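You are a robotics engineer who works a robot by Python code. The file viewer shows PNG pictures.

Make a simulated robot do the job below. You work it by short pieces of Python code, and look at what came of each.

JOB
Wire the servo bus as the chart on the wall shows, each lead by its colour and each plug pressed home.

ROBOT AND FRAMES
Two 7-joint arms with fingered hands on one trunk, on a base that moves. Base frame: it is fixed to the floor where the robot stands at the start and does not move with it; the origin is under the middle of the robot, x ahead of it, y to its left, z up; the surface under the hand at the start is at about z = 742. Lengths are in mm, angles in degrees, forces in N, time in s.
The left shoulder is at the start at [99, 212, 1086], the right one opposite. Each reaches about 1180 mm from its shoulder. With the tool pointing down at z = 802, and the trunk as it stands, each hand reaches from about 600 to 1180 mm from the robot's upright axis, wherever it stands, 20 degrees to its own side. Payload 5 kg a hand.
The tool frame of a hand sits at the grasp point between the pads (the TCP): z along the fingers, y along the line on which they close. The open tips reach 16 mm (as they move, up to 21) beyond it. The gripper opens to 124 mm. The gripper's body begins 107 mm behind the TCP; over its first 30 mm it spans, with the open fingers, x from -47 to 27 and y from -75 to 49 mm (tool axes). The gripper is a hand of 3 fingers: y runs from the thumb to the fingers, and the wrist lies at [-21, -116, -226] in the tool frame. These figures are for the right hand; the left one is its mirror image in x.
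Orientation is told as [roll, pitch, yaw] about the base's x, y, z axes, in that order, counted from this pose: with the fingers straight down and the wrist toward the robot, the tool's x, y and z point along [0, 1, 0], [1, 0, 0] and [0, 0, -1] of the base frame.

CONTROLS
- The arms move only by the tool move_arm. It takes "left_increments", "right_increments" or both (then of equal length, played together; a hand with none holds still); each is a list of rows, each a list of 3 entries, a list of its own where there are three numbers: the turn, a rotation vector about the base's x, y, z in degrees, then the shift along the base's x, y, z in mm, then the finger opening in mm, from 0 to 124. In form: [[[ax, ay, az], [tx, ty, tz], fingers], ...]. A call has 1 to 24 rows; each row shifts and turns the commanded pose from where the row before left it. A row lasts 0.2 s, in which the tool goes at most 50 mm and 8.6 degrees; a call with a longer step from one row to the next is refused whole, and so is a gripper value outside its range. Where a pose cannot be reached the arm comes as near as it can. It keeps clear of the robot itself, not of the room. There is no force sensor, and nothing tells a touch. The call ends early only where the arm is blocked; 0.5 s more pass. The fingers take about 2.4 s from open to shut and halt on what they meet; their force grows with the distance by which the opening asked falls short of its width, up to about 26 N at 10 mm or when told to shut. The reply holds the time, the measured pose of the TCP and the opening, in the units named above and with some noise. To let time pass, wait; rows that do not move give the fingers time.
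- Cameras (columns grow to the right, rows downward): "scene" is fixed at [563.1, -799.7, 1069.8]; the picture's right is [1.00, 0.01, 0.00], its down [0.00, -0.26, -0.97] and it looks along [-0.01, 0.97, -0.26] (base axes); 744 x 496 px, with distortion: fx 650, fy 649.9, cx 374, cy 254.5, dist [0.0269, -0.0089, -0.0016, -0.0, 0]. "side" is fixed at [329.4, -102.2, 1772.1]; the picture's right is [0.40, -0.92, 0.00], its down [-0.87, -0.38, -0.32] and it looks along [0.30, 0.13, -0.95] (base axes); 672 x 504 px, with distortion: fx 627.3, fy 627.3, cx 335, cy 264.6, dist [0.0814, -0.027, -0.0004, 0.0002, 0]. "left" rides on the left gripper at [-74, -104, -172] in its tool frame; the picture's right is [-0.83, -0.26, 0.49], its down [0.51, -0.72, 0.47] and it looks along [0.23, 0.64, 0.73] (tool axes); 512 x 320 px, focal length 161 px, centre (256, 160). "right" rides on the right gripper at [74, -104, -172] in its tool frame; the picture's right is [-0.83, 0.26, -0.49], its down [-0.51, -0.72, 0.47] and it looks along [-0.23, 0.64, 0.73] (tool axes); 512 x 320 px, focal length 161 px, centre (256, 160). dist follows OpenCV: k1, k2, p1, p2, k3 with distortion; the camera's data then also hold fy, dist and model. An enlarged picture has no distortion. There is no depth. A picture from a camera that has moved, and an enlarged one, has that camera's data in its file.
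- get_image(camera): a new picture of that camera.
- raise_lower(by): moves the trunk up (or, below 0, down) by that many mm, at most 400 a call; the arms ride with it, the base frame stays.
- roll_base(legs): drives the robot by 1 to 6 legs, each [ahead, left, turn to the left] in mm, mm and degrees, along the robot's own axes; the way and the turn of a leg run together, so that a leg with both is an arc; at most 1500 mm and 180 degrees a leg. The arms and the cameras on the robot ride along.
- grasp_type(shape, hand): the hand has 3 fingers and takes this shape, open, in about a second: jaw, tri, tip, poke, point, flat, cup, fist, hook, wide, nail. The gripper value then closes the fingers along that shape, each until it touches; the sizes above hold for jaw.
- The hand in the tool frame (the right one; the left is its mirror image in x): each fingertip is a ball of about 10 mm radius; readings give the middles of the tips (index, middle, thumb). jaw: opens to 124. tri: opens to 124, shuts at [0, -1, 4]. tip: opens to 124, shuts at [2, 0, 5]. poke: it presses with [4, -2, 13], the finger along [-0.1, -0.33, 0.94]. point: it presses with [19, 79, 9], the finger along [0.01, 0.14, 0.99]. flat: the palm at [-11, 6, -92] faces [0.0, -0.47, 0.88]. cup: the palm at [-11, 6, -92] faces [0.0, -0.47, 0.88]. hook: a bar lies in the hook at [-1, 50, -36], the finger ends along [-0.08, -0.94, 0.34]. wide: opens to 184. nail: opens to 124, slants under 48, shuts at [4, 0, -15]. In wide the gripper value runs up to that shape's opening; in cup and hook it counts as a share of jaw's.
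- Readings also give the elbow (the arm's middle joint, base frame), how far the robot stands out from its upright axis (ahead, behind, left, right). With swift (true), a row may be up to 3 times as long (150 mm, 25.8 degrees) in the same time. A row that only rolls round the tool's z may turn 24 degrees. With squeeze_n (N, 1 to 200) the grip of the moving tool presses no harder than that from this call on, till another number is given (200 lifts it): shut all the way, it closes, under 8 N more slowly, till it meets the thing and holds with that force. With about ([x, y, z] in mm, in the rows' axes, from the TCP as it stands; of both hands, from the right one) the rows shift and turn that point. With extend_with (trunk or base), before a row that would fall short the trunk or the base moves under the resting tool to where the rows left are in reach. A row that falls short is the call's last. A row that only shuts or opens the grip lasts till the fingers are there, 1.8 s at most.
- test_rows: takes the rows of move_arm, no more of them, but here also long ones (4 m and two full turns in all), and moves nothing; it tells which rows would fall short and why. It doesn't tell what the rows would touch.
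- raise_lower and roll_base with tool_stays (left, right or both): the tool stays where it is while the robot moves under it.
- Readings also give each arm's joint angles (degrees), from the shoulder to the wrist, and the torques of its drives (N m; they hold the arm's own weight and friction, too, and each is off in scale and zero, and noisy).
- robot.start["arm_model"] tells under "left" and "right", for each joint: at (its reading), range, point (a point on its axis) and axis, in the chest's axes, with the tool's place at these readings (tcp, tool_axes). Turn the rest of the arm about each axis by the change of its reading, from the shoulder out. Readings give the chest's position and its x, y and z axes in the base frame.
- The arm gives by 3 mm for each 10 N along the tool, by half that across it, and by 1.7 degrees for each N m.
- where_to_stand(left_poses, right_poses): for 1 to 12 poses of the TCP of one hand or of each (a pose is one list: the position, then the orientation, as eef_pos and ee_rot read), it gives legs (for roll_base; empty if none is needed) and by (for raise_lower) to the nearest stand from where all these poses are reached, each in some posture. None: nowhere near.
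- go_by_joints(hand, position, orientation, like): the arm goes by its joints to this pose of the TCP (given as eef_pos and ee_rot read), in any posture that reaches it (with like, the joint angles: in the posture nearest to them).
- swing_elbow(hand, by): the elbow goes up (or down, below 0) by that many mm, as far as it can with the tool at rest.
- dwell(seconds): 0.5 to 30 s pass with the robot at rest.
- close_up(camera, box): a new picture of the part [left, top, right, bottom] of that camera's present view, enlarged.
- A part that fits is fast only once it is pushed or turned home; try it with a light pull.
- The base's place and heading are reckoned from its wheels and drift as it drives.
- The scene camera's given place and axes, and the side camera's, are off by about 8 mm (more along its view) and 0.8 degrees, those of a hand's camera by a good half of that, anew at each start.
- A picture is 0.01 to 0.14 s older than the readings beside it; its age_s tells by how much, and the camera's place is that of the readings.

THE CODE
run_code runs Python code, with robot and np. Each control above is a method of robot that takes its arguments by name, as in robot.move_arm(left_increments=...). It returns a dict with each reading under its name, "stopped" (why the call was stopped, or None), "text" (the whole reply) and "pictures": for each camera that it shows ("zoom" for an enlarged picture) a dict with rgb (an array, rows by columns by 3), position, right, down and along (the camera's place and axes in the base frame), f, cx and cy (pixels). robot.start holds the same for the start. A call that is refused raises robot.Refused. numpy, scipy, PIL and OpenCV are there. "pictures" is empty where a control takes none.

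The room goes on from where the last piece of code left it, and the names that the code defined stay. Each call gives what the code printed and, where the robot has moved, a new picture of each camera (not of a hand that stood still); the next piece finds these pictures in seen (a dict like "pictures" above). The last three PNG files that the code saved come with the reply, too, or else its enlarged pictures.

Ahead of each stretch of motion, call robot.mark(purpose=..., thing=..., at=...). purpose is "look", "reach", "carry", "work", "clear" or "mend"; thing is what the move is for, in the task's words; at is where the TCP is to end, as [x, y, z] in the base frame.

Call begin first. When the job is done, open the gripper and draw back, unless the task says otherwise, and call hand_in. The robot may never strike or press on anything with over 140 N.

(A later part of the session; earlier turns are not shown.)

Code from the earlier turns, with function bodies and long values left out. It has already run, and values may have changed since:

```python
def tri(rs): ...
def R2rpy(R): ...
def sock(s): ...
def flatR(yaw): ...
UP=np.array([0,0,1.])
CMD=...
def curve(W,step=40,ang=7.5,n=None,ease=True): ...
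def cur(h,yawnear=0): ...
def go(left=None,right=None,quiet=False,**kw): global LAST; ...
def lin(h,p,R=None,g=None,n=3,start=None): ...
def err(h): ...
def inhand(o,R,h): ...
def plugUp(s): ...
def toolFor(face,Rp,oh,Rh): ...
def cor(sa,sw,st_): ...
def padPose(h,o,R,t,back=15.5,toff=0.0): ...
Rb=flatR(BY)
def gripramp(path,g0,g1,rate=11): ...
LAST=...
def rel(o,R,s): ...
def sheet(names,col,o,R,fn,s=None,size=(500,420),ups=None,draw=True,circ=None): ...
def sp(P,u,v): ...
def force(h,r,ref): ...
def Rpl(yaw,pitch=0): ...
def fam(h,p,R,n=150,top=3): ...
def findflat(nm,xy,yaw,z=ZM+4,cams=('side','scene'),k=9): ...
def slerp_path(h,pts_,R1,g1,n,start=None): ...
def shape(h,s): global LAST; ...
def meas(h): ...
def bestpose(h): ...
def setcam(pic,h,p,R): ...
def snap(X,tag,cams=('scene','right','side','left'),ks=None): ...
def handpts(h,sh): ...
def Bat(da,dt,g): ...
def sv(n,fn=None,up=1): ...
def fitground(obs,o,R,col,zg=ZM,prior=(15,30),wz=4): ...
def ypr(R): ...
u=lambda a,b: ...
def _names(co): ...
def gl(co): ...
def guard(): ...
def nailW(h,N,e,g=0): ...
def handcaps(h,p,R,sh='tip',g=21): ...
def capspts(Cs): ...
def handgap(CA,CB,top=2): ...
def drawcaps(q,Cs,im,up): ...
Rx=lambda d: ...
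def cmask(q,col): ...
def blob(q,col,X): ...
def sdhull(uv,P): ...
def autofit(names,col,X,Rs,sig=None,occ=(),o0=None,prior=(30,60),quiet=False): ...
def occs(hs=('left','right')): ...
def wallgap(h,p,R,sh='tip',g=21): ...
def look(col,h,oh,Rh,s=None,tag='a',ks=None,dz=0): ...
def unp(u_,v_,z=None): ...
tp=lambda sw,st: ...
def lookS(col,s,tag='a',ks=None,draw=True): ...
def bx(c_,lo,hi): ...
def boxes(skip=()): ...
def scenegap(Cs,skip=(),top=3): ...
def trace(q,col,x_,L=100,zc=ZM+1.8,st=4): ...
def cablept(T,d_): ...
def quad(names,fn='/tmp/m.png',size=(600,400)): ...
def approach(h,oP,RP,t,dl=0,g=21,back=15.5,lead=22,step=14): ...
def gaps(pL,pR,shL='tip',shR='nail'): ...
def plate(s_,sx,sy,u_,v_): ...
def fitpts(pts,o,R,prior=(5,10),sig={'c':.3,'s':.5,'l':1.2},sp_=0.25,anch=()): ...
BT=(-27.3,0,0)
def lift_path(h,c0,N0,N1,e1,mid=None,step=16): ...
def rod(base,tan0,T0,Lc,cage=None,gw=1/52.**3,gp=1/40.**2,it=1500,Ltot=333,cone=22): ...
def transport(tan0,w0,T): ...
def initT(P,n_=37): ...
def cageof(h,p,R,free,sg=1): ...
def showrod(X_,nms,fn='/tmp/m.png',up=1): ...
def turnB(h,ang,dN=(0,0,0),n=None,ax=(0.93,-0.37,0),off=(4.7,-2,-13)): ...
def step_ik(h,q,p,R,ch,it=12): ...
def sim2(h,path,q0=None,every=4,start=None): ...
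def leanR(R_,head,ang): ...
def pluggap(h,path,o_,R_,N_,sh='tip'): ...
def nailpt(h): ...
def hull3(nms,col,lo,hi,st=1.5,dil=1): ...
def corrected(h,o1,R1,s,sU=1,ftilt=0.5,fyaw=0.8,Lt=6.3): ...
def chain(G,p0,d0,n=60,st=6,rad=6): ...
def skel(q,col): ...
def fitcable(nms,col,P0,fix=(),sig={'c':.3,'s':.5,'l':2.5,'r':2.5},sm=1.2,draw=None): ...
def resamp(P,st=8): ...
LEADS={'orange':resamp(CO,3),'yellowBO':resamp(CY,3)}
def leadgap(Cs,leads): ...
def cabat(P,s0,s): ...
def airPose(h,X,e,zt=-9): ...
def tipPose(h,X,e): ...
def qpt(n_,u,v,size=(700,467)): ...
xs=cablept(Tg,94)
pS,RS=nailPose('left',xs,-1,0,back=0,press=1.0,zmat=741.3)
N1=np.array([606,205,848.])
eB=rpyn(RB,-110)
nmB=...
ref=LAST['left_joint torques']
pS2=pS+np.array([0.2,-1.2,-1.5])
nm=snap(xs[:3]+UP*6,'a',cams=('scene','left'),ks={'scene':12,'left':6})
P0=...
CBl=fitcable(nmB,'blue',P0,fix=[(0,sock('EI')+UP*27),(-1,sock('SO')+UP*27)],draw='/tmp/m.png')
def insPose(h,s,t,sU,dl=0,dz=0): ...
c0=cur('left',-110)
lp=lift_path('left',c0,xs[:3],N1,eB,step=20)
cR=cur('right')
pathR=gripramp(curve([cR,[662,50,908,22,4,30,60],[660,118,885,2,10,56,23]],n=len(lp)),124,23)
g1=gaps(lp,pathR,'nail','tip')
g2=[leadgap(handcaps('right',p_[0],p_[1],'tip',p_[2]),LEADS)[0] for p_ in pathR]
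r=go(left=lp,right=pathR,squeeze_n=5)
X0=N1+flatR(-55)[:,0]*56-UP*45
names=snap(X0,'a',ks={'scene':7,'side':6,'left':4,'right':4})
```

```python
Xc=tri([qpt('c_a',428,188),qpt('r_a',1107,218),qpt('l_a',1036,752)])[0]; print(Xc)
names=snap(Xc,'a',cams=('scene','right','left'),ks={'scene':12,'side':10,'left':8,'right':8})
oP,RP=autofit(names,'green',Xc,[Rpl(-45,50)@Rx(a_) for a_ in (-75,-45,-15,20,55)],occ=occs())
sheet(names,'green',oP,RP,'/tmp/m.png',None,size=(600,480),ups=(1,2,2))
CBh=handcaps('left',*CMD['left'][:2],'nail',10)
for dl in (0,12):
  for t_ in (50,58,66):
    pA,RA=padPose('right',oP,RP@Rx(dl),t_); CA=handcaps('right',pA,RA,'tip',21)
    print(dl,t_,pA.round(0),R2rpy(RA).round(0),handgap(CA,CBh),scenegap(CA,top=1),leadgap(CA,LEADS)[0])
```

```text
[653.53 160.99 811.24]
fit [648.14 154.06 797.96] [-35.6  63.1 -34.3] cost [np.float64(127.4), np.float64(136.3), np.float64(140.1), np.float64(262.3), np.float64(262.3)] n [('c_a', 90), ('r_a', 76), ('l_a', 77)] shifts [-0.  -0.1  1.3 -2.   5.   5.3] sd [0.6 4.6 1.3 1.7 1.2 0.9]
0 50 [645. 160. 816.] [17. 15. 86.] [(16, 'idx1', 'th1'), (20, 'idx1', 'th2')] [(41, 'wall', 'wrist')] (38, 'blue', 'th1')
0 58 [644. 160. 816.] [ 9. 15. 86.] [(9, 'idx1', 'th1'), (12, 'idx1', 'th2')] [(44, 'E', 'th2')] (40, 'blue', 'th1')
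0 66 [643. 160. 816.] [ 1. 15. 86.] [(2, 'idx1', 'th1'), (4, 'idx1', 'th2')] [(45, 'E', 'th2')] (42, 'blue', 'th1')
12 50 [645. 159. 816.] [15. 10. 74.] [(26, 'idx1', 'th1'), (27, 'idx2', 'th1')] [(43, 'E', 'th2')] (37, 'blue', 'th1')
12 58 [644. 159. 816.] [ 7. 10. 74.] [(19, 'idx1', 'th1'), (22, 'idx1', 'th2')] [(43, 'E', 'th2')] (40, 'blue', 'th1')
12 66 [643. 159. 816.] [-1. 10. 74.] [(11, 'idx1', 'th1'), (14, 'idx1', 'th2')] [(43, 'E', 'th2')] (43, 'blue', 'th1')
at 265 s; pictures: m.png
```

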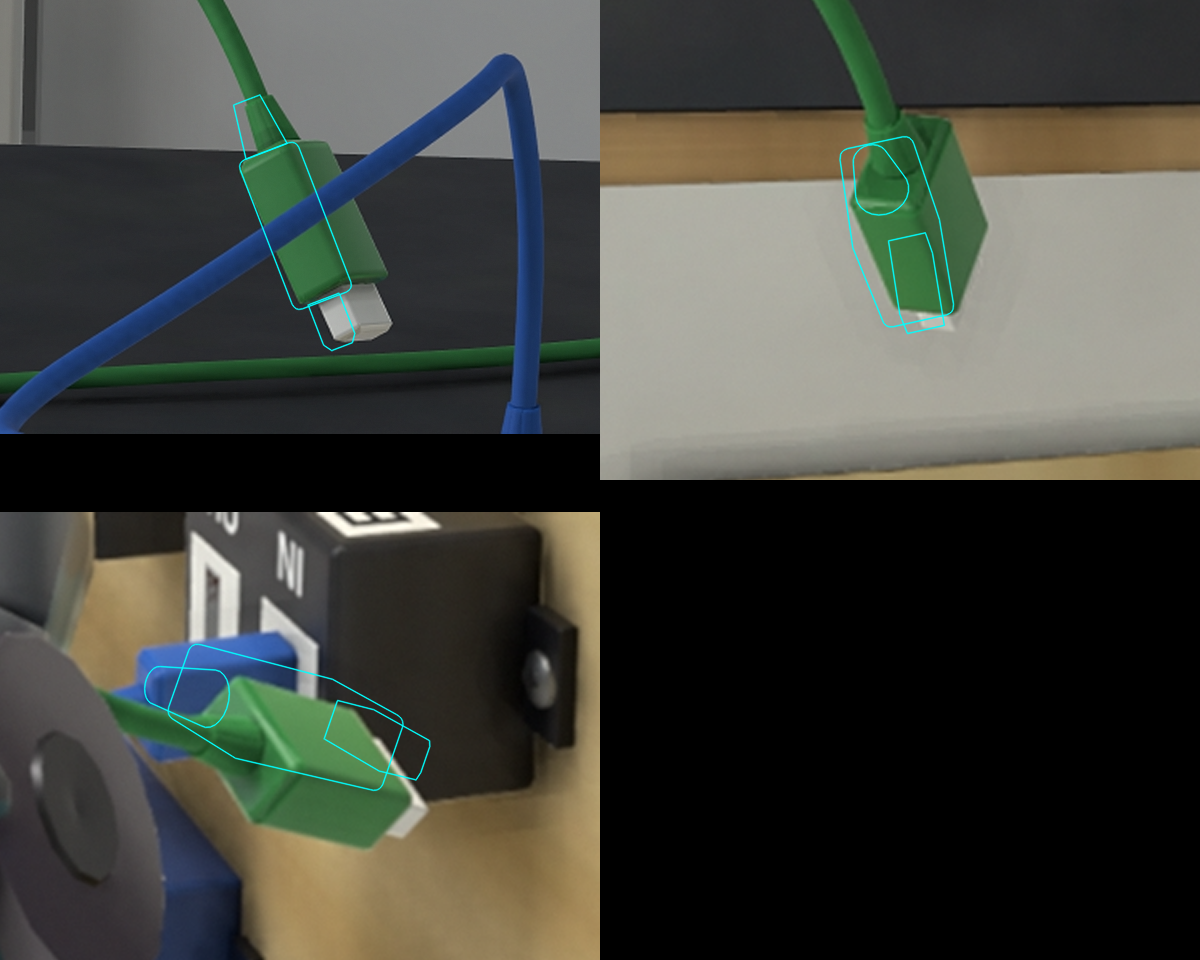

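```python
pts=[sp(cor(-1,-1,-1),242,166),sp(cor(-1,-1,1),297,144),sp(cor(1,-1,-1),304,301),sp(cor(1,-1,1),355,281),sp(cor(-1,1,1),327,144),sp(cor(1,1,1),386,274),sp(tp(1,1),390,323),sp(tp(-1,-1),336,337),sp(BT,258,99),
 sp(cor(-1,-1,-1),853,205),sp(cor(-1,-1,1),920,208),sp(cor(1,-1,-1),898,307),sp(cor(1,-1,1),956,312),sp(cor(-1,1,1),947,121),sp(cor(1,1,1),986,225),
 sp(cor(-1,-1,-1),241,681),sp(cor(-1,1,-1),292,765),sp(cor(1,1,-1),410,795),sp(cor(-1,1,1),255,819),sp(cor(1,1,1),368,845)]
oP,RP=fitpts(pts,Xc+Rpl(-40,53)[:,0]*10,Rpl(-40,53),prior=(20,40)); print(oP,ypr(RP))
sheet(names,'green',oP,RP,'/tmp/m.png',None,size=(600,480),ups=(1,2,2))
for dl in (0,-10,10):
  for t_ in (50,58,66):
    pA,RA=padPose('right',oP,RP@Rx(dl),t_); CA=handcaps('right',pA,RA,'tip',21)
    print(dl,t_,pA.round(0),R2rpy(RA).round(0),handgap(CA,CBh),scenegap(CA,top=1),leadgap(CA,LEADS)[0])
```

```text
res mm [-0.  -0.3 -1.  -0.7 -0.1  0.2 -0.5 -0.4 -0.2 -0.6  0.1  0.4  0.3  0.9  0.6  0.9  0.4  0.1  0.  -0.1 -0.1  0.1 -0.1  0.1  0.3  0.1  0.1 -0.2 -0.1 -0.1 -0.9
 -0.2  0.4 -0.1  0.3 -0.1 -0.5  0.1  0.1  0.2] shifts [-0.1 -0.1  0.3  0.8  0.5  1.2] sd [0.3 1.2 0.4 0.7 0.5 0.7]
[651.24 154.92 798.61] [-47.3  54.5 -22.7]
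0 50 [647. 162. 815.] [ 7. 13. 61.] [(31, 'idx1', 'th1'), (35, 'idx1', 'th2')] [(47, 'E', 'th2')] (47, 'blue', 'th1')
0 58 [646. 163. 816.] [-1. 13. 61.] [(22, 'idx1', 'th1'), (26, 'idx1', 'th2')] [(48, 'E', 'th2')] (50, 'blue', 'th1')
0 66 [646. 163. 816.] [-9. 13. 61.] [(13, 'idx1', 'th1'), (16, 'idx1', 'th2')] [(48, 'E', 'th2')] (53, 'blue', 'th2')
-10 50 [647. 163. 815.] [ 9. 18. 70.] [(24, 'idx1', 'th1'), (28, 'idx1', 'th2')] [(48, 'E', 'th2')] (46, 'blue', 'th1')
-10 58 [647. 163. 815.] [ 1. 18. 70.] [(15, 'idx1', 'th1'), (19, 'idx1', 'th2')] [(48, 'E', 'th2')] (49, 'blue', 'th1')
-10 66 [646. 163. 815.] [-7. 18. 70.] [(5, 'idx1', 'th1'), (9, 'idx1', 'th2')] [(48, 'E', 'th2')] (52, 'blue', 'th1')
10 50 [647. 162. 816.] [ 5.  7. 53.] [(38, 'idx1', 'th1'), (40, 'idx2', 'th1')] [(47, 'E', 'th2')] (49, 'blue', 'th1')
10 58 [646. 162. 816.] [-3.  7. 53.] [(29, 'idx1', 'th1'), (31, 'thenar', 'mid1')] [(47, 'E', 'th2')] (53, 'blue', 'th1')
10 66 [646. 162. 816.] [-11.   7.  53.] [(20, 'thenar', 'mid1'), (20, 'idx1', 'th1')] [(48, 'E', 'th2')] (56, 'blue', 'th2')
at 265 s; pictures: m.png
```

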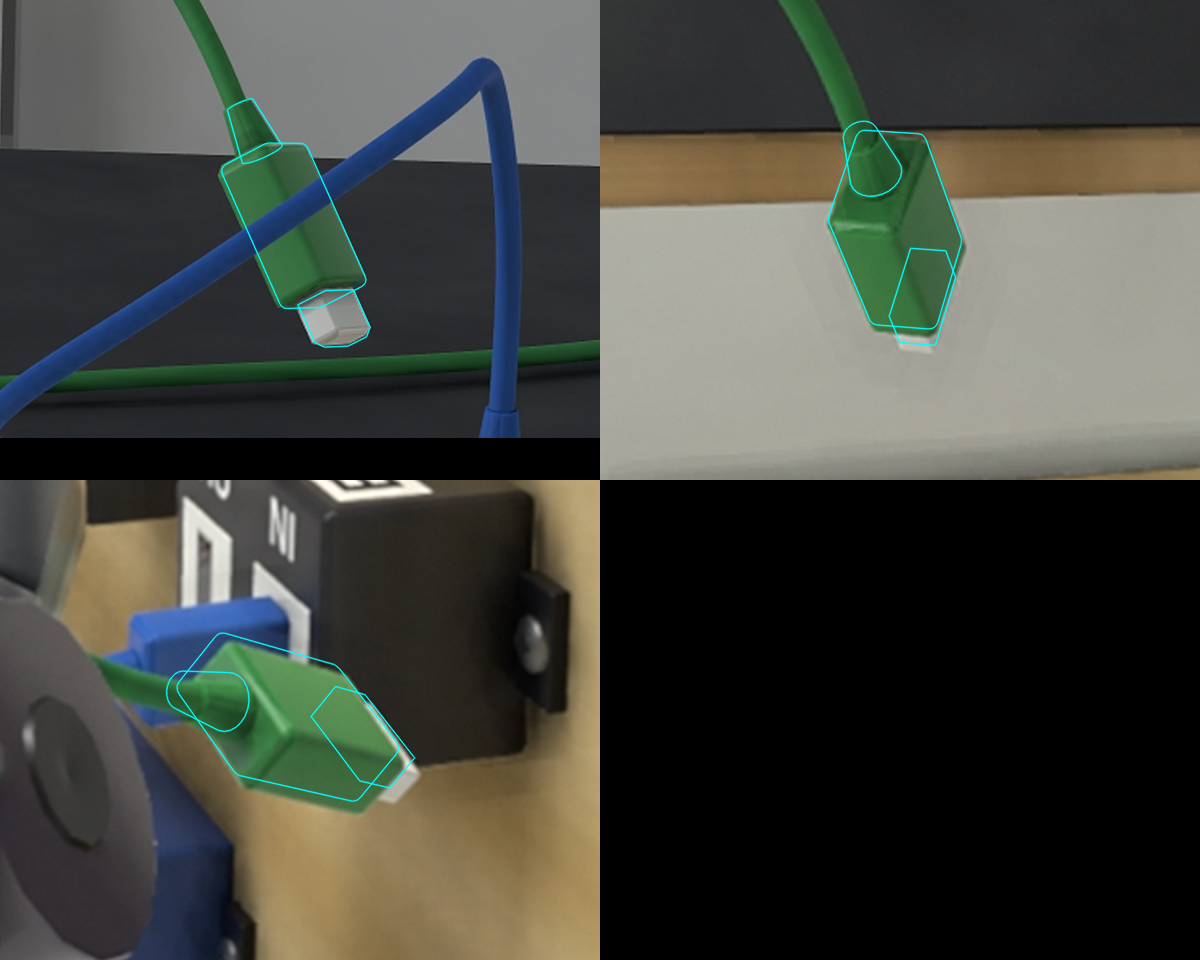

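```python
tA,dlA=59,4
oP2=oP+np.array([-1.0,0.8,-1.4])
path,pA,RA=approach('right',oP2,RP,tA,dl=dlA,g=23)
print(pA,R2rpy(RA),len(path)); sim2('right',path)
g1=gaps([CMD['left']],path,'nail','tip'); g2=pluggap('right',path,oP,RP,nailpt('left')); print(g1,g2)
assert min(g1)>12 and min(g_[0] for g_ in g2)>=2
robot.mark(purpose='reach',thing='green plug',at=pA.tolist())
r=go(right=path,squeeze_n=15)
Xc=oP-RP[:,0]*10
names=snap(Xc,'a',ks={'scene':12,'side':10,'left':8,'right':8})
sheet(names,'green',oP2,RP,'/tmp/m.png',None,size=(600,480),ups=(1,2,1,2))
```

```text
[645.32 163.2  814.29] [-3.08 10.76 58.09] 8
0 [660. 124. 880.] [ 134.   16. -124.  103.   86.  -34.   33.] elb [ 528. -319. 1344.] (262, 135) 0.0
4 [660. 157. 840.] [ 132.   11. -125.   99.   79.  -34.   38.] elb [ 541. -272. 1324.] (223, 139) 0.0
7 [645. 163. 814.] [ 130.    9. -126.  100.   73.  -34.   43.] elb [ 545. -260. 1311.] (198, 149) 0.0
right worst (table, wall) [198 135] miss 0.0 joint step 3
[77, 67, 57, 48, 42, 37, 27, 23] [(51, 51, 'idx3'), (41, 40, 'idx3'), (32, 31, 'idx3'), (23, 23, 'idx3'), (15, 19, 'idx3'), (7, 14, 'th2'), (3, 10, 'th2'), (4, 11, 'th2')]
right t 266.9 [644.6 163.1 813. ] [-2.9, 10.3, 58.1] err [-0.72 -0.1  -1.29] [ 0.48 -0.09 -0.02] w 22.3 [[2.1, 20.8, 5.3], [-13.2, -3.6, -55.4], [-0.2, -21.5, 2.7]]
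   q [125.3, 12.3, -120.7, 100.1, 70.5, -39.3, 40.6] elbow [544.6, -282.0, 1273.1] tq [39.94, 1.69, 15.61, 0.35, -0.39, 0.48, 0.13]
at 267 s; pictures: scene, right, side, m.png
```

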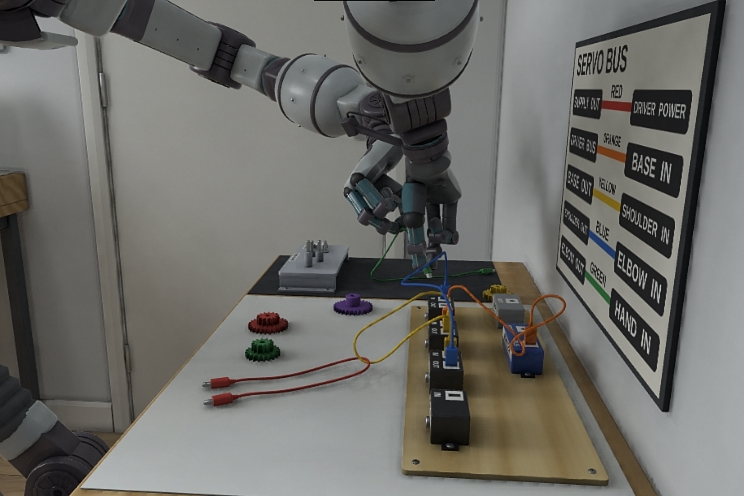

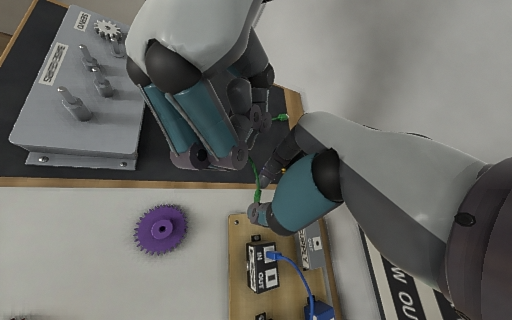

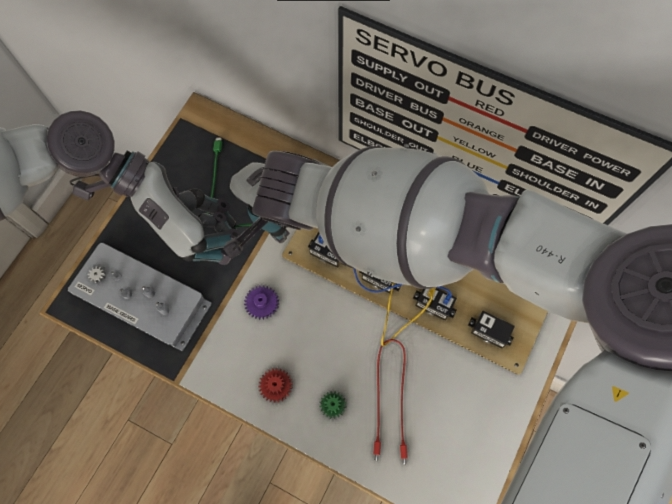

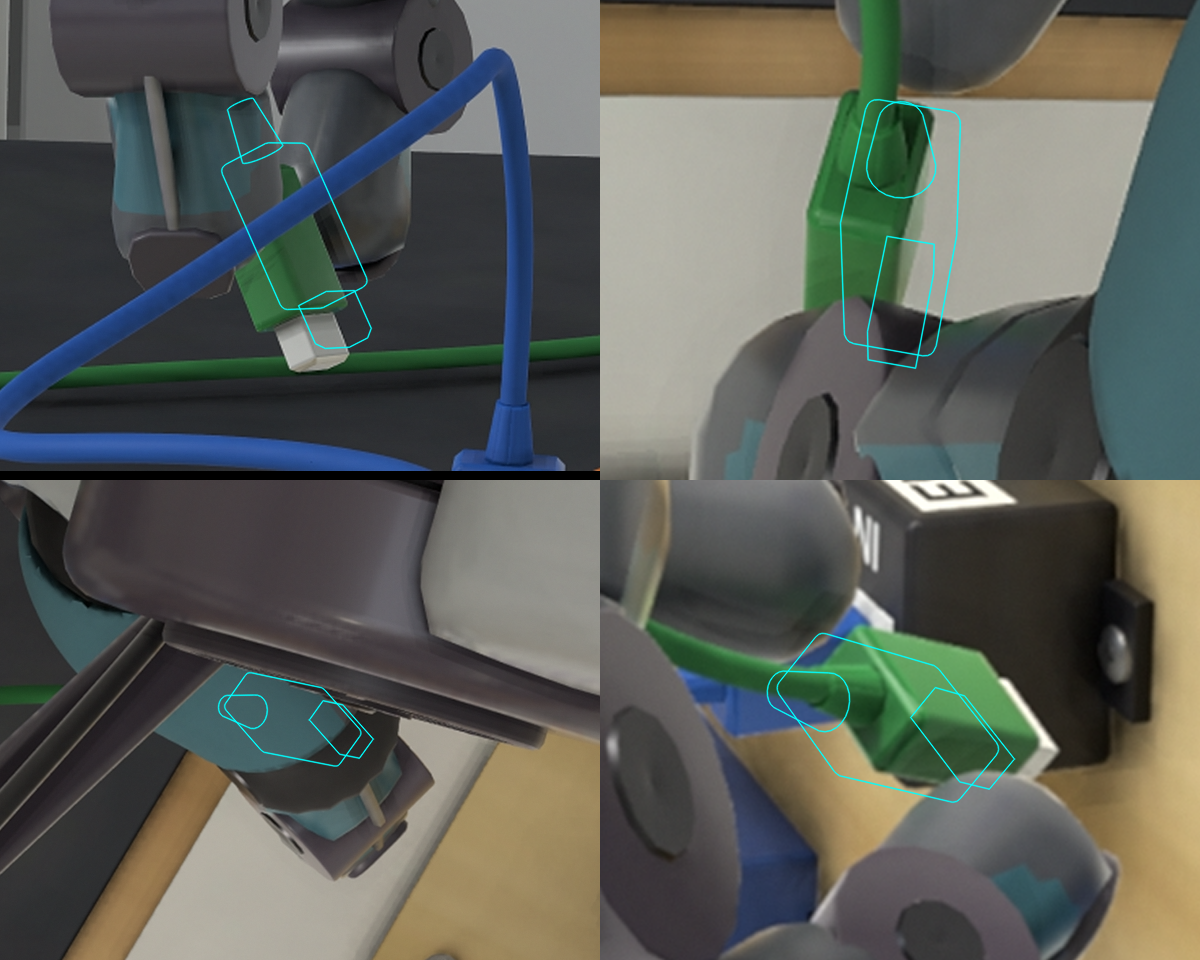

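```python
pts=[sp(cor(1,-1,-1),260,329),sp(cor(1,1,1),345,302),sp(tp(1,1),347,353),sp(tp(-1,-1),292,368),
 sp(cor(-1,-1,-1),810,214),sp(cor(-1,1,-1),846,93),sp(cor(-1,1,1),932,113),sp(BT,878,116),
 sp(cor(-1,-1,-1),860,630),sp(cor(-1,1,-1),914,714),sp(cor(1,1,-1),1037,737),sp(cor(-1,1,1),874,763),sp(cor(1,-1,-1),985,654)]
o2,R2=fitpts(pts,oP2,RP,prior=(6,6)); print(o2,ypr(R2),o2-oP2); inhand(o2,R2,'right')
pA2,RA2=padPose('right',o2,R2@Rx(dlA),tA); print('shift in tool axes',(pA2-pA)@RA,handgap(handcaps('right',pA2,RA,'tip',21),CBh))
```

```text
res mm [-0.3 -0.3  0.1 -0.2  0.1  0.2  0.1  0.2  0.   0.2  0.1 -0.2 -0.  -0.1 -0.1  0.2 -0.2 -0.6  0.3 -0.   0.6  0.2 -0.2  0.5 -0.3 -0.2] shifts [-0.1 -0.   0.5  0.2  1.1  0.9] sd [0.3 1.1 0.5 1.  0.8 0.9]
[647.62 157.63 794.14] [-47.9  58.5 -20.1] [-2.62  1.91 -3.07]
in hand: face [-3.79  0.31 20.68] axis [-0.45  0.02  0.89] w [ 0.02  1.   -0.01] t_eff 63.0
shift in tool axes [2.13 0.3  2.33] [(20, 'idx1', 'th1'), (24, 'idx1', 'th2')]
at 267 s; pictures: none, as the robot has not moved
```

```python
pA=pA+RA@np.array([2.3,0.3,1.8])
robot.mark(purpose='reach',thing='green plug',at=pA.tolist())
r=go(right=[(pA,RA,20),(pA,RA,0)],squeeze_n=15)
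names=snap(Xc-UP*4,'a',cams=('scene','right','left'),ks={'scene':12,'side':10,'left':8,'right':8})
sheet(names,'green',o2,R2,'/tmp/m.png',None,size=(600,480),ups=(1,2,2))
```

```text
right t 268.2 [644.6 164.5 812.6] [-2.9, 10.4, 58.0] err [1.18 0.19 0.26] [ 0.4  -0.04 -0.12] w 11.0 [[3.3, 10.9, 5.7], [-13.4, -3.8, -58.8], [0.3, -16.8, 3.5]]
   q [125.2, 12.2, -120.6, 100.2, 70.1, -39.4, 41.0] elbow [545.9, -283.0, 1275.2] tq [39.74, 2.01, 15.71, 0.53, -0.37, 0.48, 0.12]
at 268 s; pictures: scene, right, side, m.png
```

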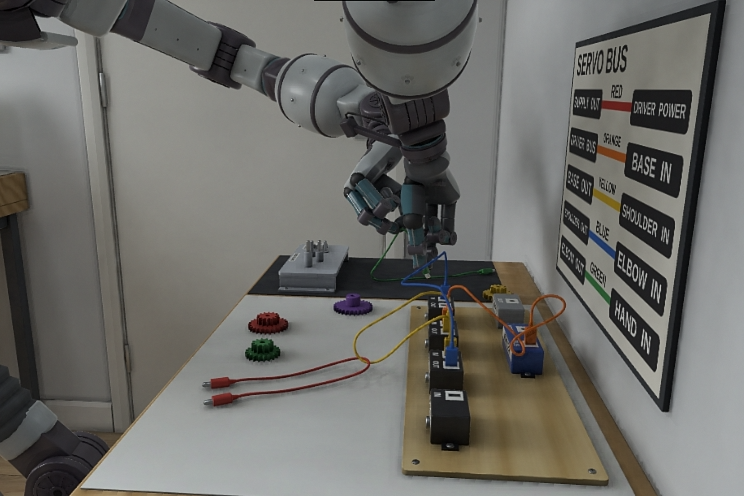

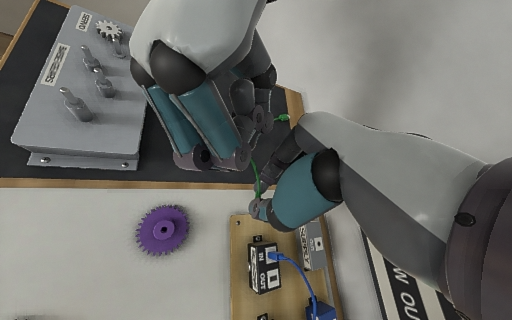

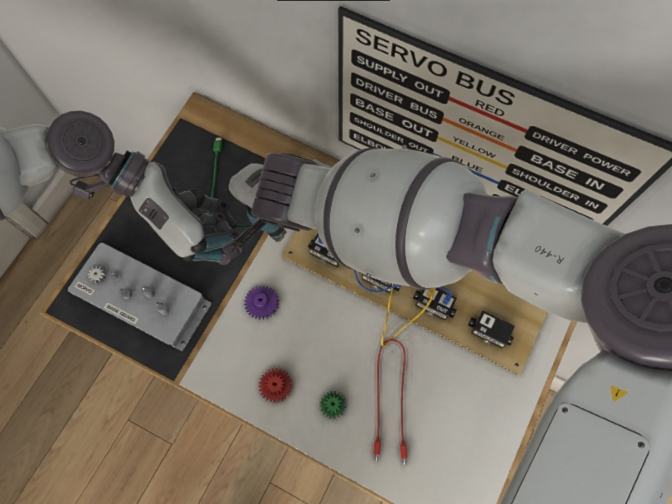

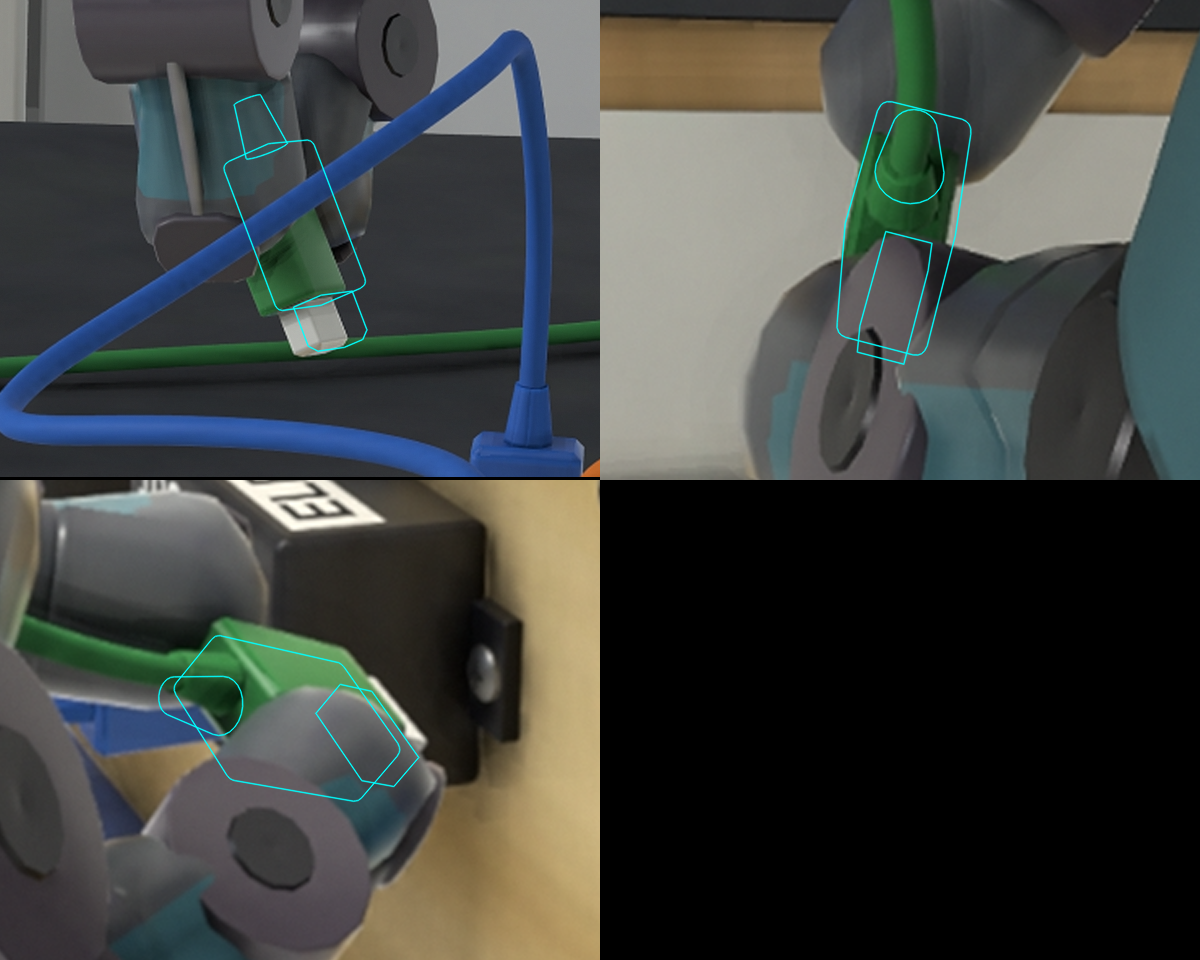

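```python
oh=np.array([-5.3,-2.2,18.8]); a_=np.array([-0.45,0.02,0.89]); a_/=np.linalg.norm(a_); w_=np.array([0.1,1,0.0]); w_-=a_*(w_@a_); w_/=np.linalg.norm(w_); Rh=np.array([a_,w_,np.cross(a_,w_)]).T
S=sock('EO'); pH,RH=toolFor(S+UP*20,plugUp(1),oh,Rh); eH=R2rpy(RH); print(pH,eH)
cR=cur('right',60); cL=cur('left',-130); pB,RB,_=CMD['left']
WR=[cR,[690,150,835,6,6,42,0],[722,105,842,18,2,14,0],[718,58,828,*eH,0],[690,53,820,*eH,0],[*pH,*eH,0]]
pr=[tuple(CMD['right'])]*3+curve(WR,step=17,ang=6.5)
back=-RB[:,2]
WL=[np.r_[pB,cL[3:6],15],np.r_[pB+back*25,cL[3:6],15],np.r_[605,245,895,34,-2,-114,18],np.r_[650,240,895,12,0,-82,20],np.r_[690,225,885,0,0,-60,20]]
pl=[(pB,RB,15)]+curve(WL,step=14,ang=5)
print(len(pl),len(pr)); sim2('left',pl); sim2('right',pr); print(gaps(pl,pr,'nail','tip'))
for p_ in pr[2:]: Cs=handcaps('right',*p_[:2],'tip',11); print(p_[0].round(0),scenegap(Cs,top=1),leadgap(Cs,LEADS)[:2])
```

```text
[665.19  52.79 816.82] [26.82  1.15 -8.98]
22 20
0 [609. 200. 848.] [  83.   70.  -76.  111.  133.  -47. -140.] elb [ 238.  650. 1127.] (159, 223) 0.0
4 [598. 230. 881.] [  86.   75.  -76.  115.  131.  -47. -131.] elb [ 211.  665. 1156.] (196, 243) 0.0
8 [607. 245. 895.] [ 93.  76. -80. 118. 116. -44. -99.] elb [ 215.  667. 1173.] (235, 246) 0.0
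12 [627. 243. 895.] [ 98.  72. -82. 117. 103. -46. -68.] elb [ 248.  655. 1174.] (250, 222) 0.0
16 [655. 239. 895.] [101.  67. -84. 113.  97. -49. -44.] elb [ 283.  639. 1173.] (255, 186) 0.0
20 [686. 227. 886.] [102.  63. -85. 108.  93. -48. -22.] elb [ 313.  623. 1167.] (248, 152) 0.0
21 [690. 225. 885.] [102.  63. -85. 108.  92. -48. -20.] elb [ 316.  621. 1166.] (247, 148) 0.0
left worst (table, wall) [159 148] miss 0.0 joint step 8
0 [643. 164. 812.] [ 125.   12. -121.  100.   70.  -40.   41.] elb [ 547. -281. 1275.] (196, 149) 0.0
4 [666. 160. 824.] [ 125.   14. -119.   99.   71.  -39.   45.] elb [ 544. -301. 1270.] (204, 135) 0.0
8 [708. 134. 839.] [ 121.   22. -115.  100.   61.  -39.   68.] elb [ 531. -359. 1242.] (204, 123) 0.0
12 [722.  94. 841.] [ 114.   30. -108.  106.   44.  -47.   97.] elb [ 505. -420. 1192.] (188, 146) 0.0
16 [705.  54. 823.] [ 106.   35. -104.  113.   29.  -58.  118.] elb [ 475. -461. 1142.] (158, 190) 0.0
19 [665.  53. 817.] [ 105.   37. -105.  118.   25.  -61.  121.] elb [ 467. -470. 1132.] (161, 217) 0.0
right worst (table, wall) [158 122] miss 0.0 joint step 7
[20, 26, 35, 52, 71, 84, 91, 93, 95, 96, 97, 97, 98, 99, 103, 110, 119, 122, 127, 133, 131, 130]
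[643. 164. 812.] [(50, 'E', 'th2')] [(56, 'blue', 'th1'), (147, 'orange', 'th1')]
[652. 163. 817.] [(51, 'E', 'th2')] [(52, 'blue', 'th1'), (145, 'orange', 'th1')]
[666. 160. 824.] [(51, 'bEI', 'th2')] [(47, 'blue', 'th1'), (142, 'orange', 'th1')]
[680. 155. 831.] [(49, 'bEI', 'th2')] [(43, 'blue', 'th1'), (139, 'orange', 'th1')]
[691. 149. 835.] [(48, 'bEI', 'th2')] [(41, 'blue', 'th1'), (135, 'orange', 'th1')]
[700. 143. 837.] [(46, 'bEI', 'th2')] [(38, 'blue', 'th1'), (131, 'orange', 'th1')]
[708. 134. 839.] [(45, 'bEI', 'th2')] [(35, 'blue', 'th1'), (125, 'orange', 'th1')]
[715. 125. 841.] [(44, 'bEI', 'th2')] [(33, 'blue', 'th1'), (119, 'orange', 'thenar')]
[720. 115. 842.] [(40, 'wall', 'mid1')] [(30, 'blue', 'th1'), (112, 'orange', 'thenar')]
[722. 105. 842.] [(39, 'wall', 'mid1')] [(26, 'blue', 'th1'), (104, 'orange', 'thenar')]
[722.  94. 841.] [(38, 'bEI', 'th2')] [(21, 'blue', 'th1'), (95, 'orange', 'thenar')]
[721.  83. 838.] [(36, 'bEI', 'th2')] [(17, 'blue', 'th1'), (85, 'orange', 'thenar')]
[721.  72. 835.] [(34, 'bEI', 'th2')] [(13, 'blue', 'th1'), (75, 'orange', 'thenar')]
[718.  59. 829.] [(33, 'bEI', 'th2')] [(10, 'blue', 'th1'), (61, 'orange', 'thenar')]
[705.  54. 823.] [(24, 'bEI', 'th2')] [(-2, 'blue', 'th1'), (53, 'orange', 'mid3')]
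[689.  53. 820.] [(17, 'bEI', 'th2')] [(-15, 'blue', 'th1'), (44, 'orange', 'mid3')]
[672.  53. 817.] [(17, 'bEI', 'th2')] [(-3, 'blue', 'th1'), (35, 'orange', 'mid2')]
[665.  53. 817.] [(19, 'bEI', 'th2')] [(2, 'blue', 'th1'), (32, 'orange', 'mid2')]
at 268 s; pictures: none, as the robot has not moved
```

```python
pr=[tuple(CMD['right'])]*3+curve(WR,step=15,ang=6.5)
robot.mark(purpose='carry',thing='green plug to ELBOW OUT',at=pH.tolist())
r=go(left=pl,right=pr,squeeze_n=26)
names=snap(S+UP*14,'a',cams=('scene','left','side','right'),ks={'scene':12,'left':8,'side':10,'right':7})
sheet(names,'green',S+UP*6,plugUp(1),'/tmp/m.png','EO',size=(700,600),ups=(2,3,2,2),draw=False)
```

```text
left t 273.7 [690.6 225.  885.4] [-0.5, -0.2, -60.1] err [0.6 0.  0.4] [-0.42  0.33 -0.1 ] w 18.8 [[-5.0, 18.1, -15.1], [11.7, -4.1, -57.9], [-2.7, -20.9, -16.3]]
   q [101.2, 62.8, -83.9, 107.2, 93.1, -48.6, -20.8] elbow [316.3, 621.9, 1165.9] tq [31.36, 4.34, 20.63, -0.31, 0.44, 0.65, -0.62]
right t 273.7 [664.7  52.4 816. ] [26.9, 1.1, -9.0] err [-0.49 -0.39 -0.82] [ 0.07 -0.06 -0.03] w 4.9 [[3.3, 11.7, 6.0], [-12.5, -2.4, -70.7], [-2.0, -15.2, 3.5]]
   q [104.2, 36.8, -103.8, 118.0, 25.1, -61.1, 120.4] elbow [462.4, -469.4, 1129.2] tq [34.79, 1.12, 15.91, 6.33, -1.15, 0.07, -0.04]
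at 275 s; pictures: scene, right, left, side, m.png
```

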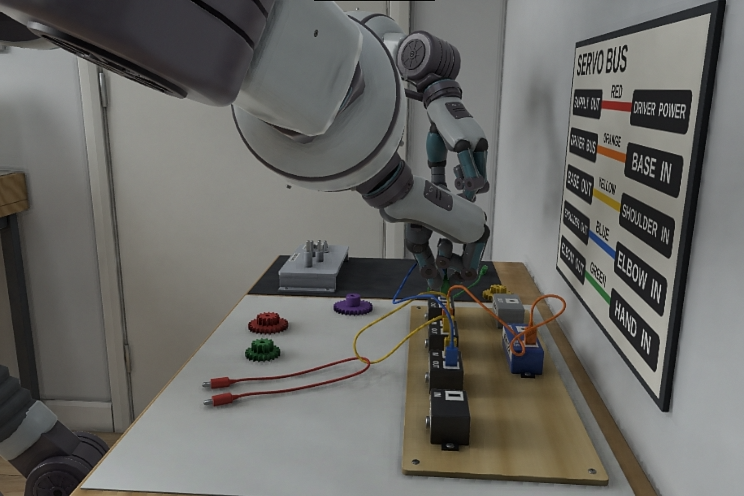

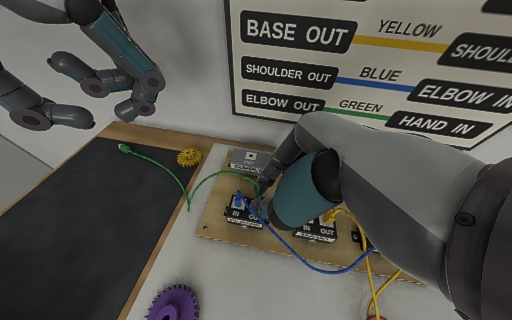

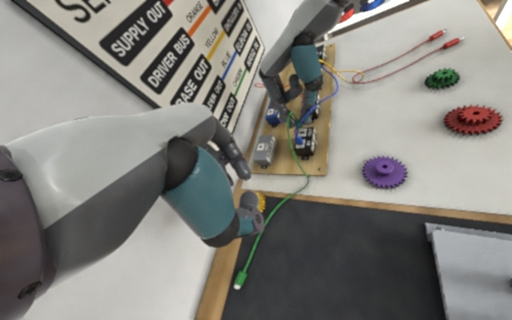

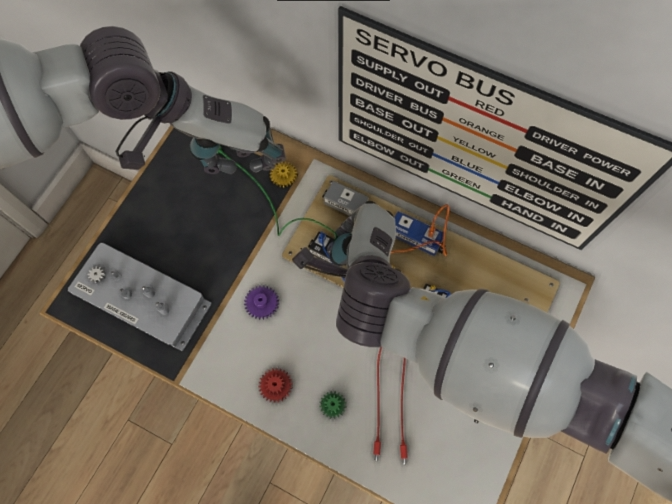

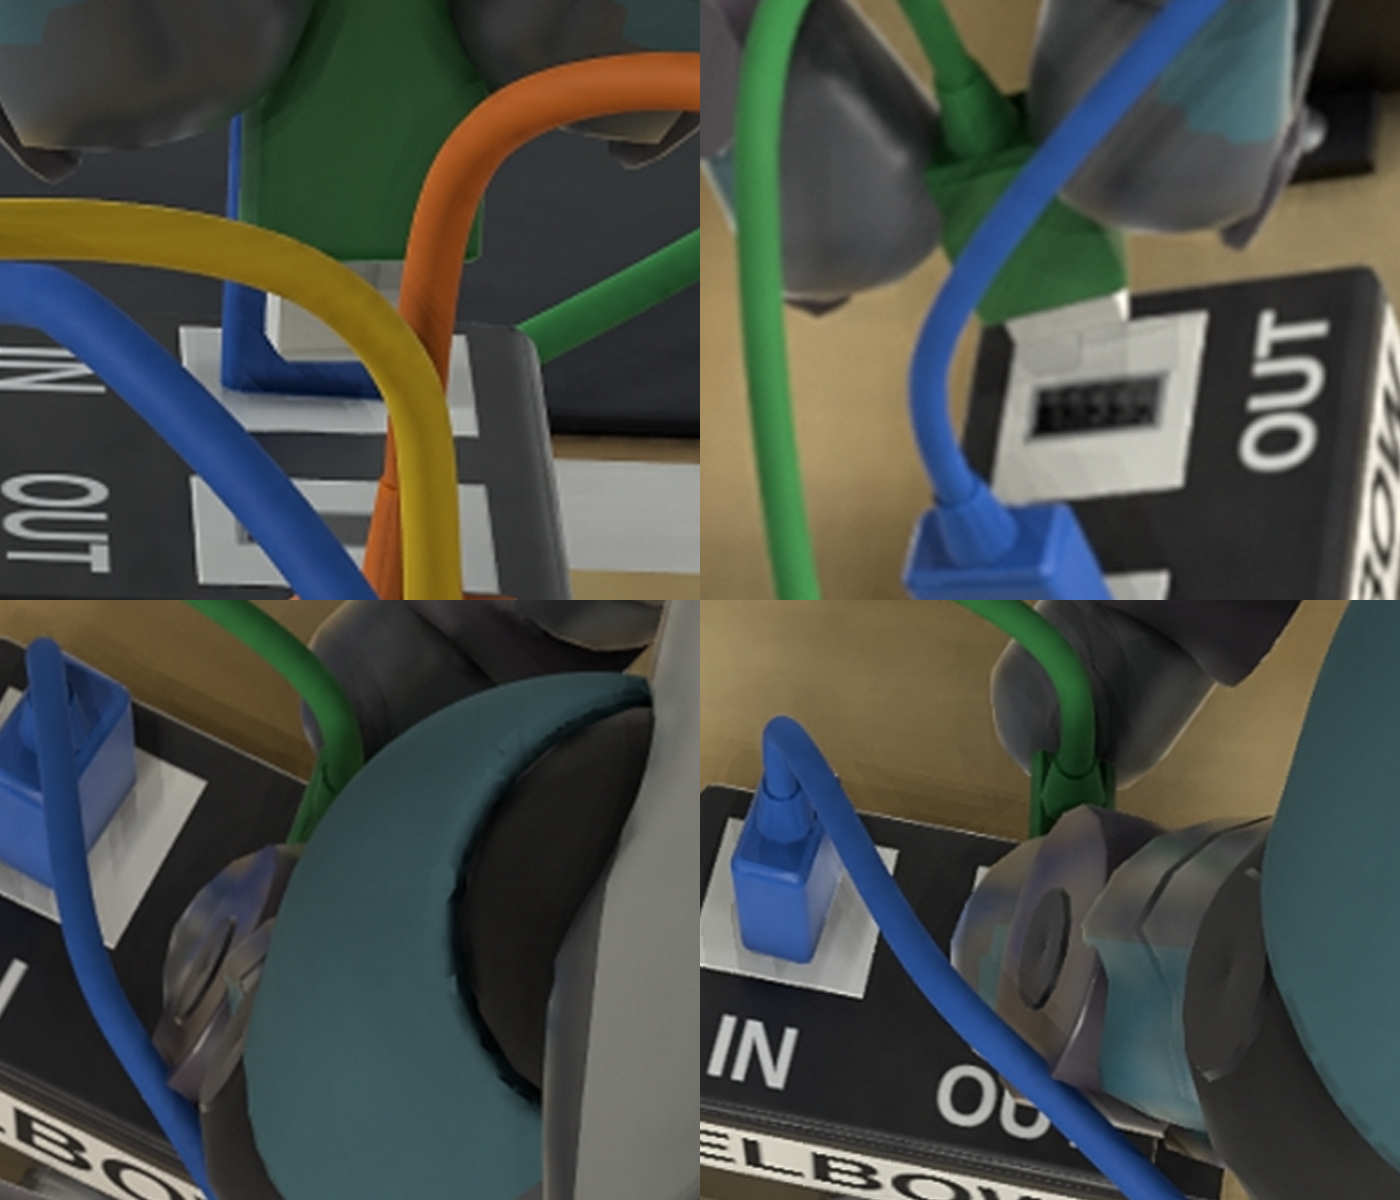

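```python
pts=[sp(cor(1,1,1),477,256),sp(tp(-1,1),284,356),sp(tp(-1,-1),269,335),
 sp(cor(1,1,-1),984,321),sp(cor(1,-1,-1),1112,291),sp(tp(1,-1),1010,337),sp(tp(-1,-1),1118,319),sp(BT,957,78),
 sp(BT,1075,770),sp(cor(-1,1,-1),1035,754),sp(cor(-1,1,1),1111,764)]
an=[plate('EO',-1,1,191,477),plate('EO',1,1,486,486),plate('EO',-1,-1,199,583),plate('EI',1,-1,478,436),
 plate('EO',-1,-1,1207,311),plate('EO',-1,1,1184,487),plate('EO',1,1,992,503),
 plate('EI',1,-1,898,851),plate('EI',-1,-1,863,998),plate('EO',1,1,977,867)]
o1,R1=fitpts(pts,S+UP*20,plugUp(1),anch=an); rel(o1,R1,'EO'); oh1,Rh1=inhand(o1,R1,'right')
```

```text
res mm [-0.6 -0.2 -0.1  0.5  0.1  0.8 -0.6 -0.2  0.4 -0.2  0.4  0.4 -0.1  0.2  0.3 -0.3 -0.5 -0.1  0.  -0.8  0.1 -1.6  0.1 -0.1 -0.1 -0.   0.1 -0.2 -0.  -0.1 -0.1
  0.3 -0.3 -0.2 -0.1  0.1 -0.1  0.4 -0.1  0.2  0.5  0.4] shifts [ 0.1 -0.   0.2  0.9  0.8  0.2] sd [0.2 0.3 0.3 0.9 0.5 1.8]
tip-socket [ 0.04 -1.77 11.37] axis [ 0.04 -0.07 -1.  ] tilt deg [ 2.23 -3.83] yaw 7.7
in hand: face [-7.57 -2.24 20.28] axis [-0.51  0.06  0.86] w [0.22 0.97 0.06] t_eff 59.6
at 275 s; pictures: none, as the robot has not moved
```

```python
pf,Rt=corrected('right',o1,R1,'EO',1,ftilt=0.8,fyaw=0.9); p=pf+UP*8.0; print(p,R2rpy(Rt))
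robot.mark(purpose='carry',thing='green plug to ELBOW OUT',at=p.tolist())
r=go(right=lin('right',p,Rt,n=3),squeeze_n=26); ref=r['right_joint torques']
names=snap(S+UP*8,'a',cams=('scene','left'),ks={'scene':14,'left':10})
sheet(names,'green',S+UP*1,plugUp(1),'/tmp/m.png','EO',size=(700,600),ups=(2,3),draw=False)
```

```text
[665.54  52.71 806.91] [ 29.73   3.18 -15.76]
right t 276.4 [664.   52.8 807.1] [29.9, 3.1, -15.8] err [-1.54  0.09  0.19] [ 0.14 -0.12 -0.05] w 4.9 [[3.3, 11.7, 6.0], [-12.5, -2.4, -70.7], [-2.0, -15.2, 3.5]]
   q [101.2, 36.4, -102.3, 117.8, 23.1, -64.4, 127.4] elbow [459.2, -467.9, 1105.3] tq [34.15, 1.4, 15.56, 6.86, -1.31, -0.05, 0.07]
at 277 s; pictures: scene, right, side, m.png
```

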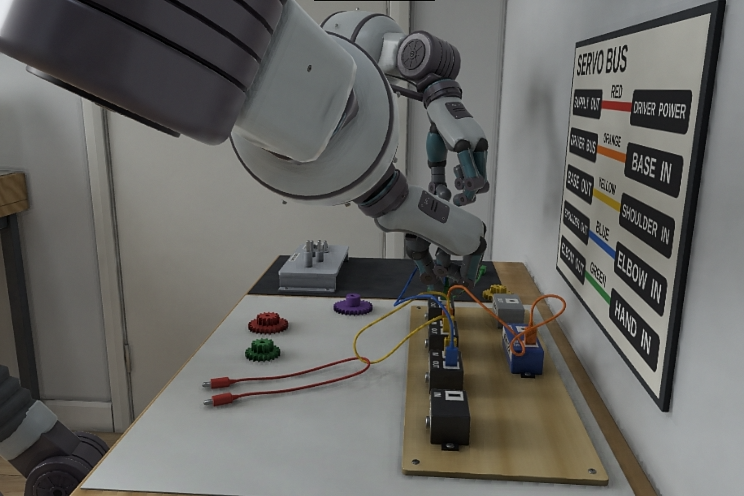

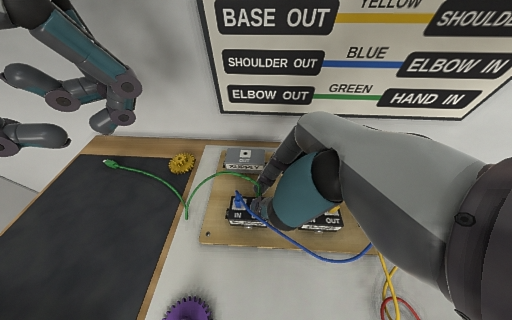

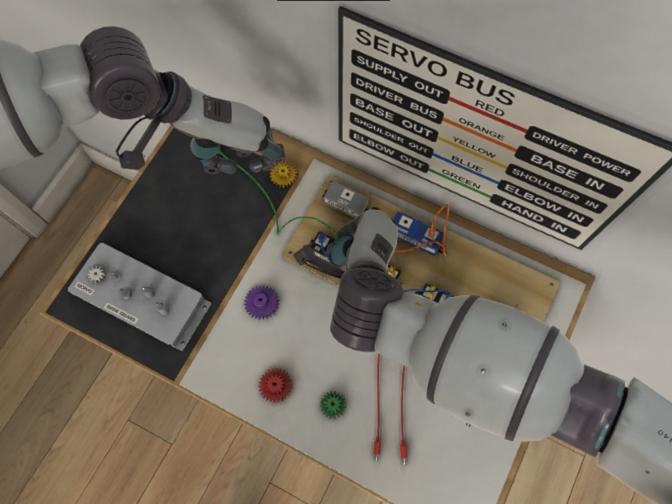

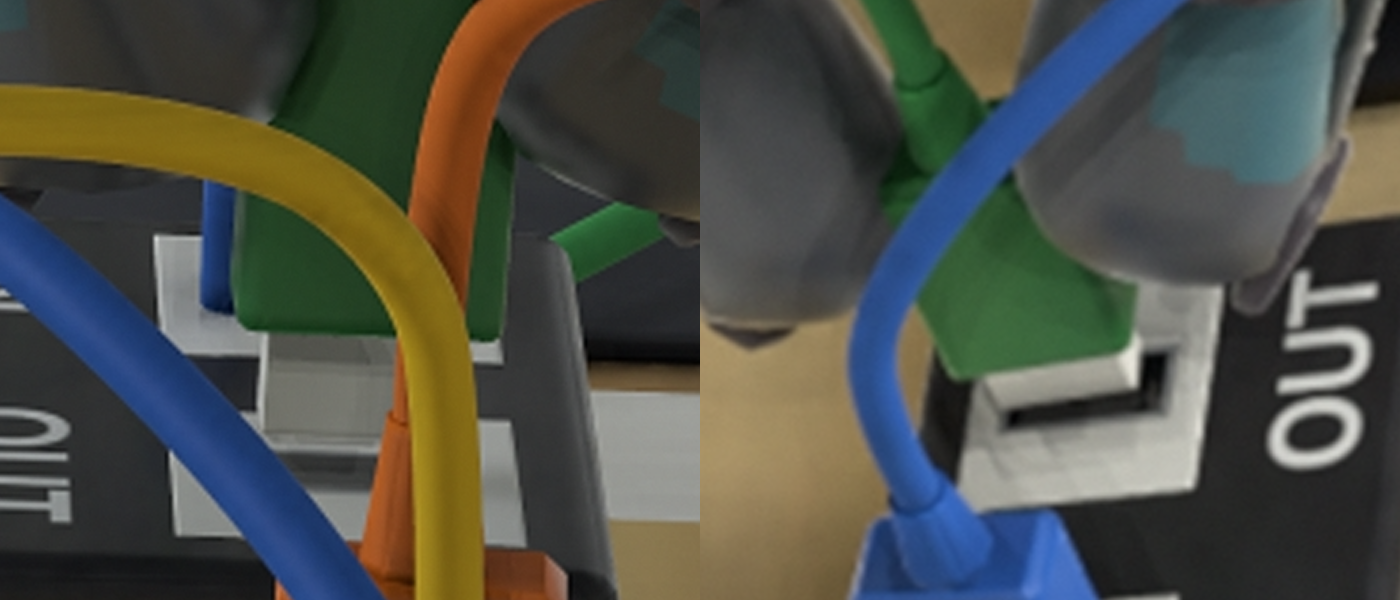

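```python
pts=[sp(cor(1,1,1),497,338),sp(cor(1,-1,1),243,326),sp(tp(-1,1),272,440),
 sp(cor(1,1,-1),953,376),sp(cor(1,-1,-1),1126,348),sp(tp(1,-1),1001,409),sp(tp(-1,-1),1134,387),sp(BT,920,72)]
an=[plate('EO',1,1,511,421),plate('EO',-1,-1,176,535),plate('EO',1,-1,524,546),plate('EI',1,-1,503,363),plate('EI',-1,1,153,236),
 plate('EO',-1,-1,1225,285),plate('EO',-1,1,1196,490)]
o1,R1=fitpts(pts,S+UP*8,plugUp(1),anch=an,prior=(5,4)); rel(o1,R1,'EO'); oh1,Rh1=inhand(o1,R1,'right')
```

```text
res mm [-0.1 -0.2  0.4 -0.1  0.   0.2  0.2 -0.1 -0.1  0.   0.5 -0.1 -0.1  0.2 -0.  -0.  -0.2  0.1  0.1 -0.1 -0.  -0.  -0.1 -0.   0.1  0.  -0.  -0.4 -0.2  0.2] shifts [-0.   0.1  0.2  1.4] sd [0.2 0.3 0.2 0.7 0.5 1.4]
tip-socket [ 0.68 -0.26  2.29] axis [-0.02 -0.01 -1.  ] tilt deg [-1.21 -0.42] yaw 1.8
in hand: face [-7.36 -1.38 19.67] axis [-0.51  0.04  0.86] w [0.22 0.97 0.09] t_eff 59.6
at 277 s; pictures: none, as the robot has not moved
```

```python
p0,Rt,_=CMD['right']; pf=p0+Rb@np.array([-0.5,0.2,0])-UP*(2.29+6.3)
robot.mark(purpose='work',thing='press green plug into ELBOW OUT',at=pf.tolist())
r=go(right=[(pf+UP*7.3,Rt,0),(pf+UP*4.5,Rt,0),(pf+UP*2,Rt,0)],squeeze_n=26); print(force('right',r,ref))
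names=snap(S+UP*8,'a',cams=('scene','left'),ks={'scene':14,'left':10})
sheet(names,'green',S+UP*1,plugUp(1),'/tmp/m.png','EO',size=(700,600),ups=(2,3),draw=False)
```

```text
right t 278.5 [665.4  53.2 801.9] [29.9, 3.1, -15.9] err [0.35 0.26 1.58] [ 0.14 -0.12 -0.15] w 5.0 [[2.8, 11.1, 4.6], [-12.5, -2.4, -70.7], [-2.0, -15.2, 3.5]]
   q [100.6, 36.3, -102.2, 117.4, 22.4, -64.2, 127.4] elbow [458.9, -467.7, 1103.4] tq [28.82, 3.0, 11.4, 6.0, -0.37, -0.42, -0.11]
[1.69 1.78 6.86]
at 279 s; pictures: scene, right, side, m.png
```

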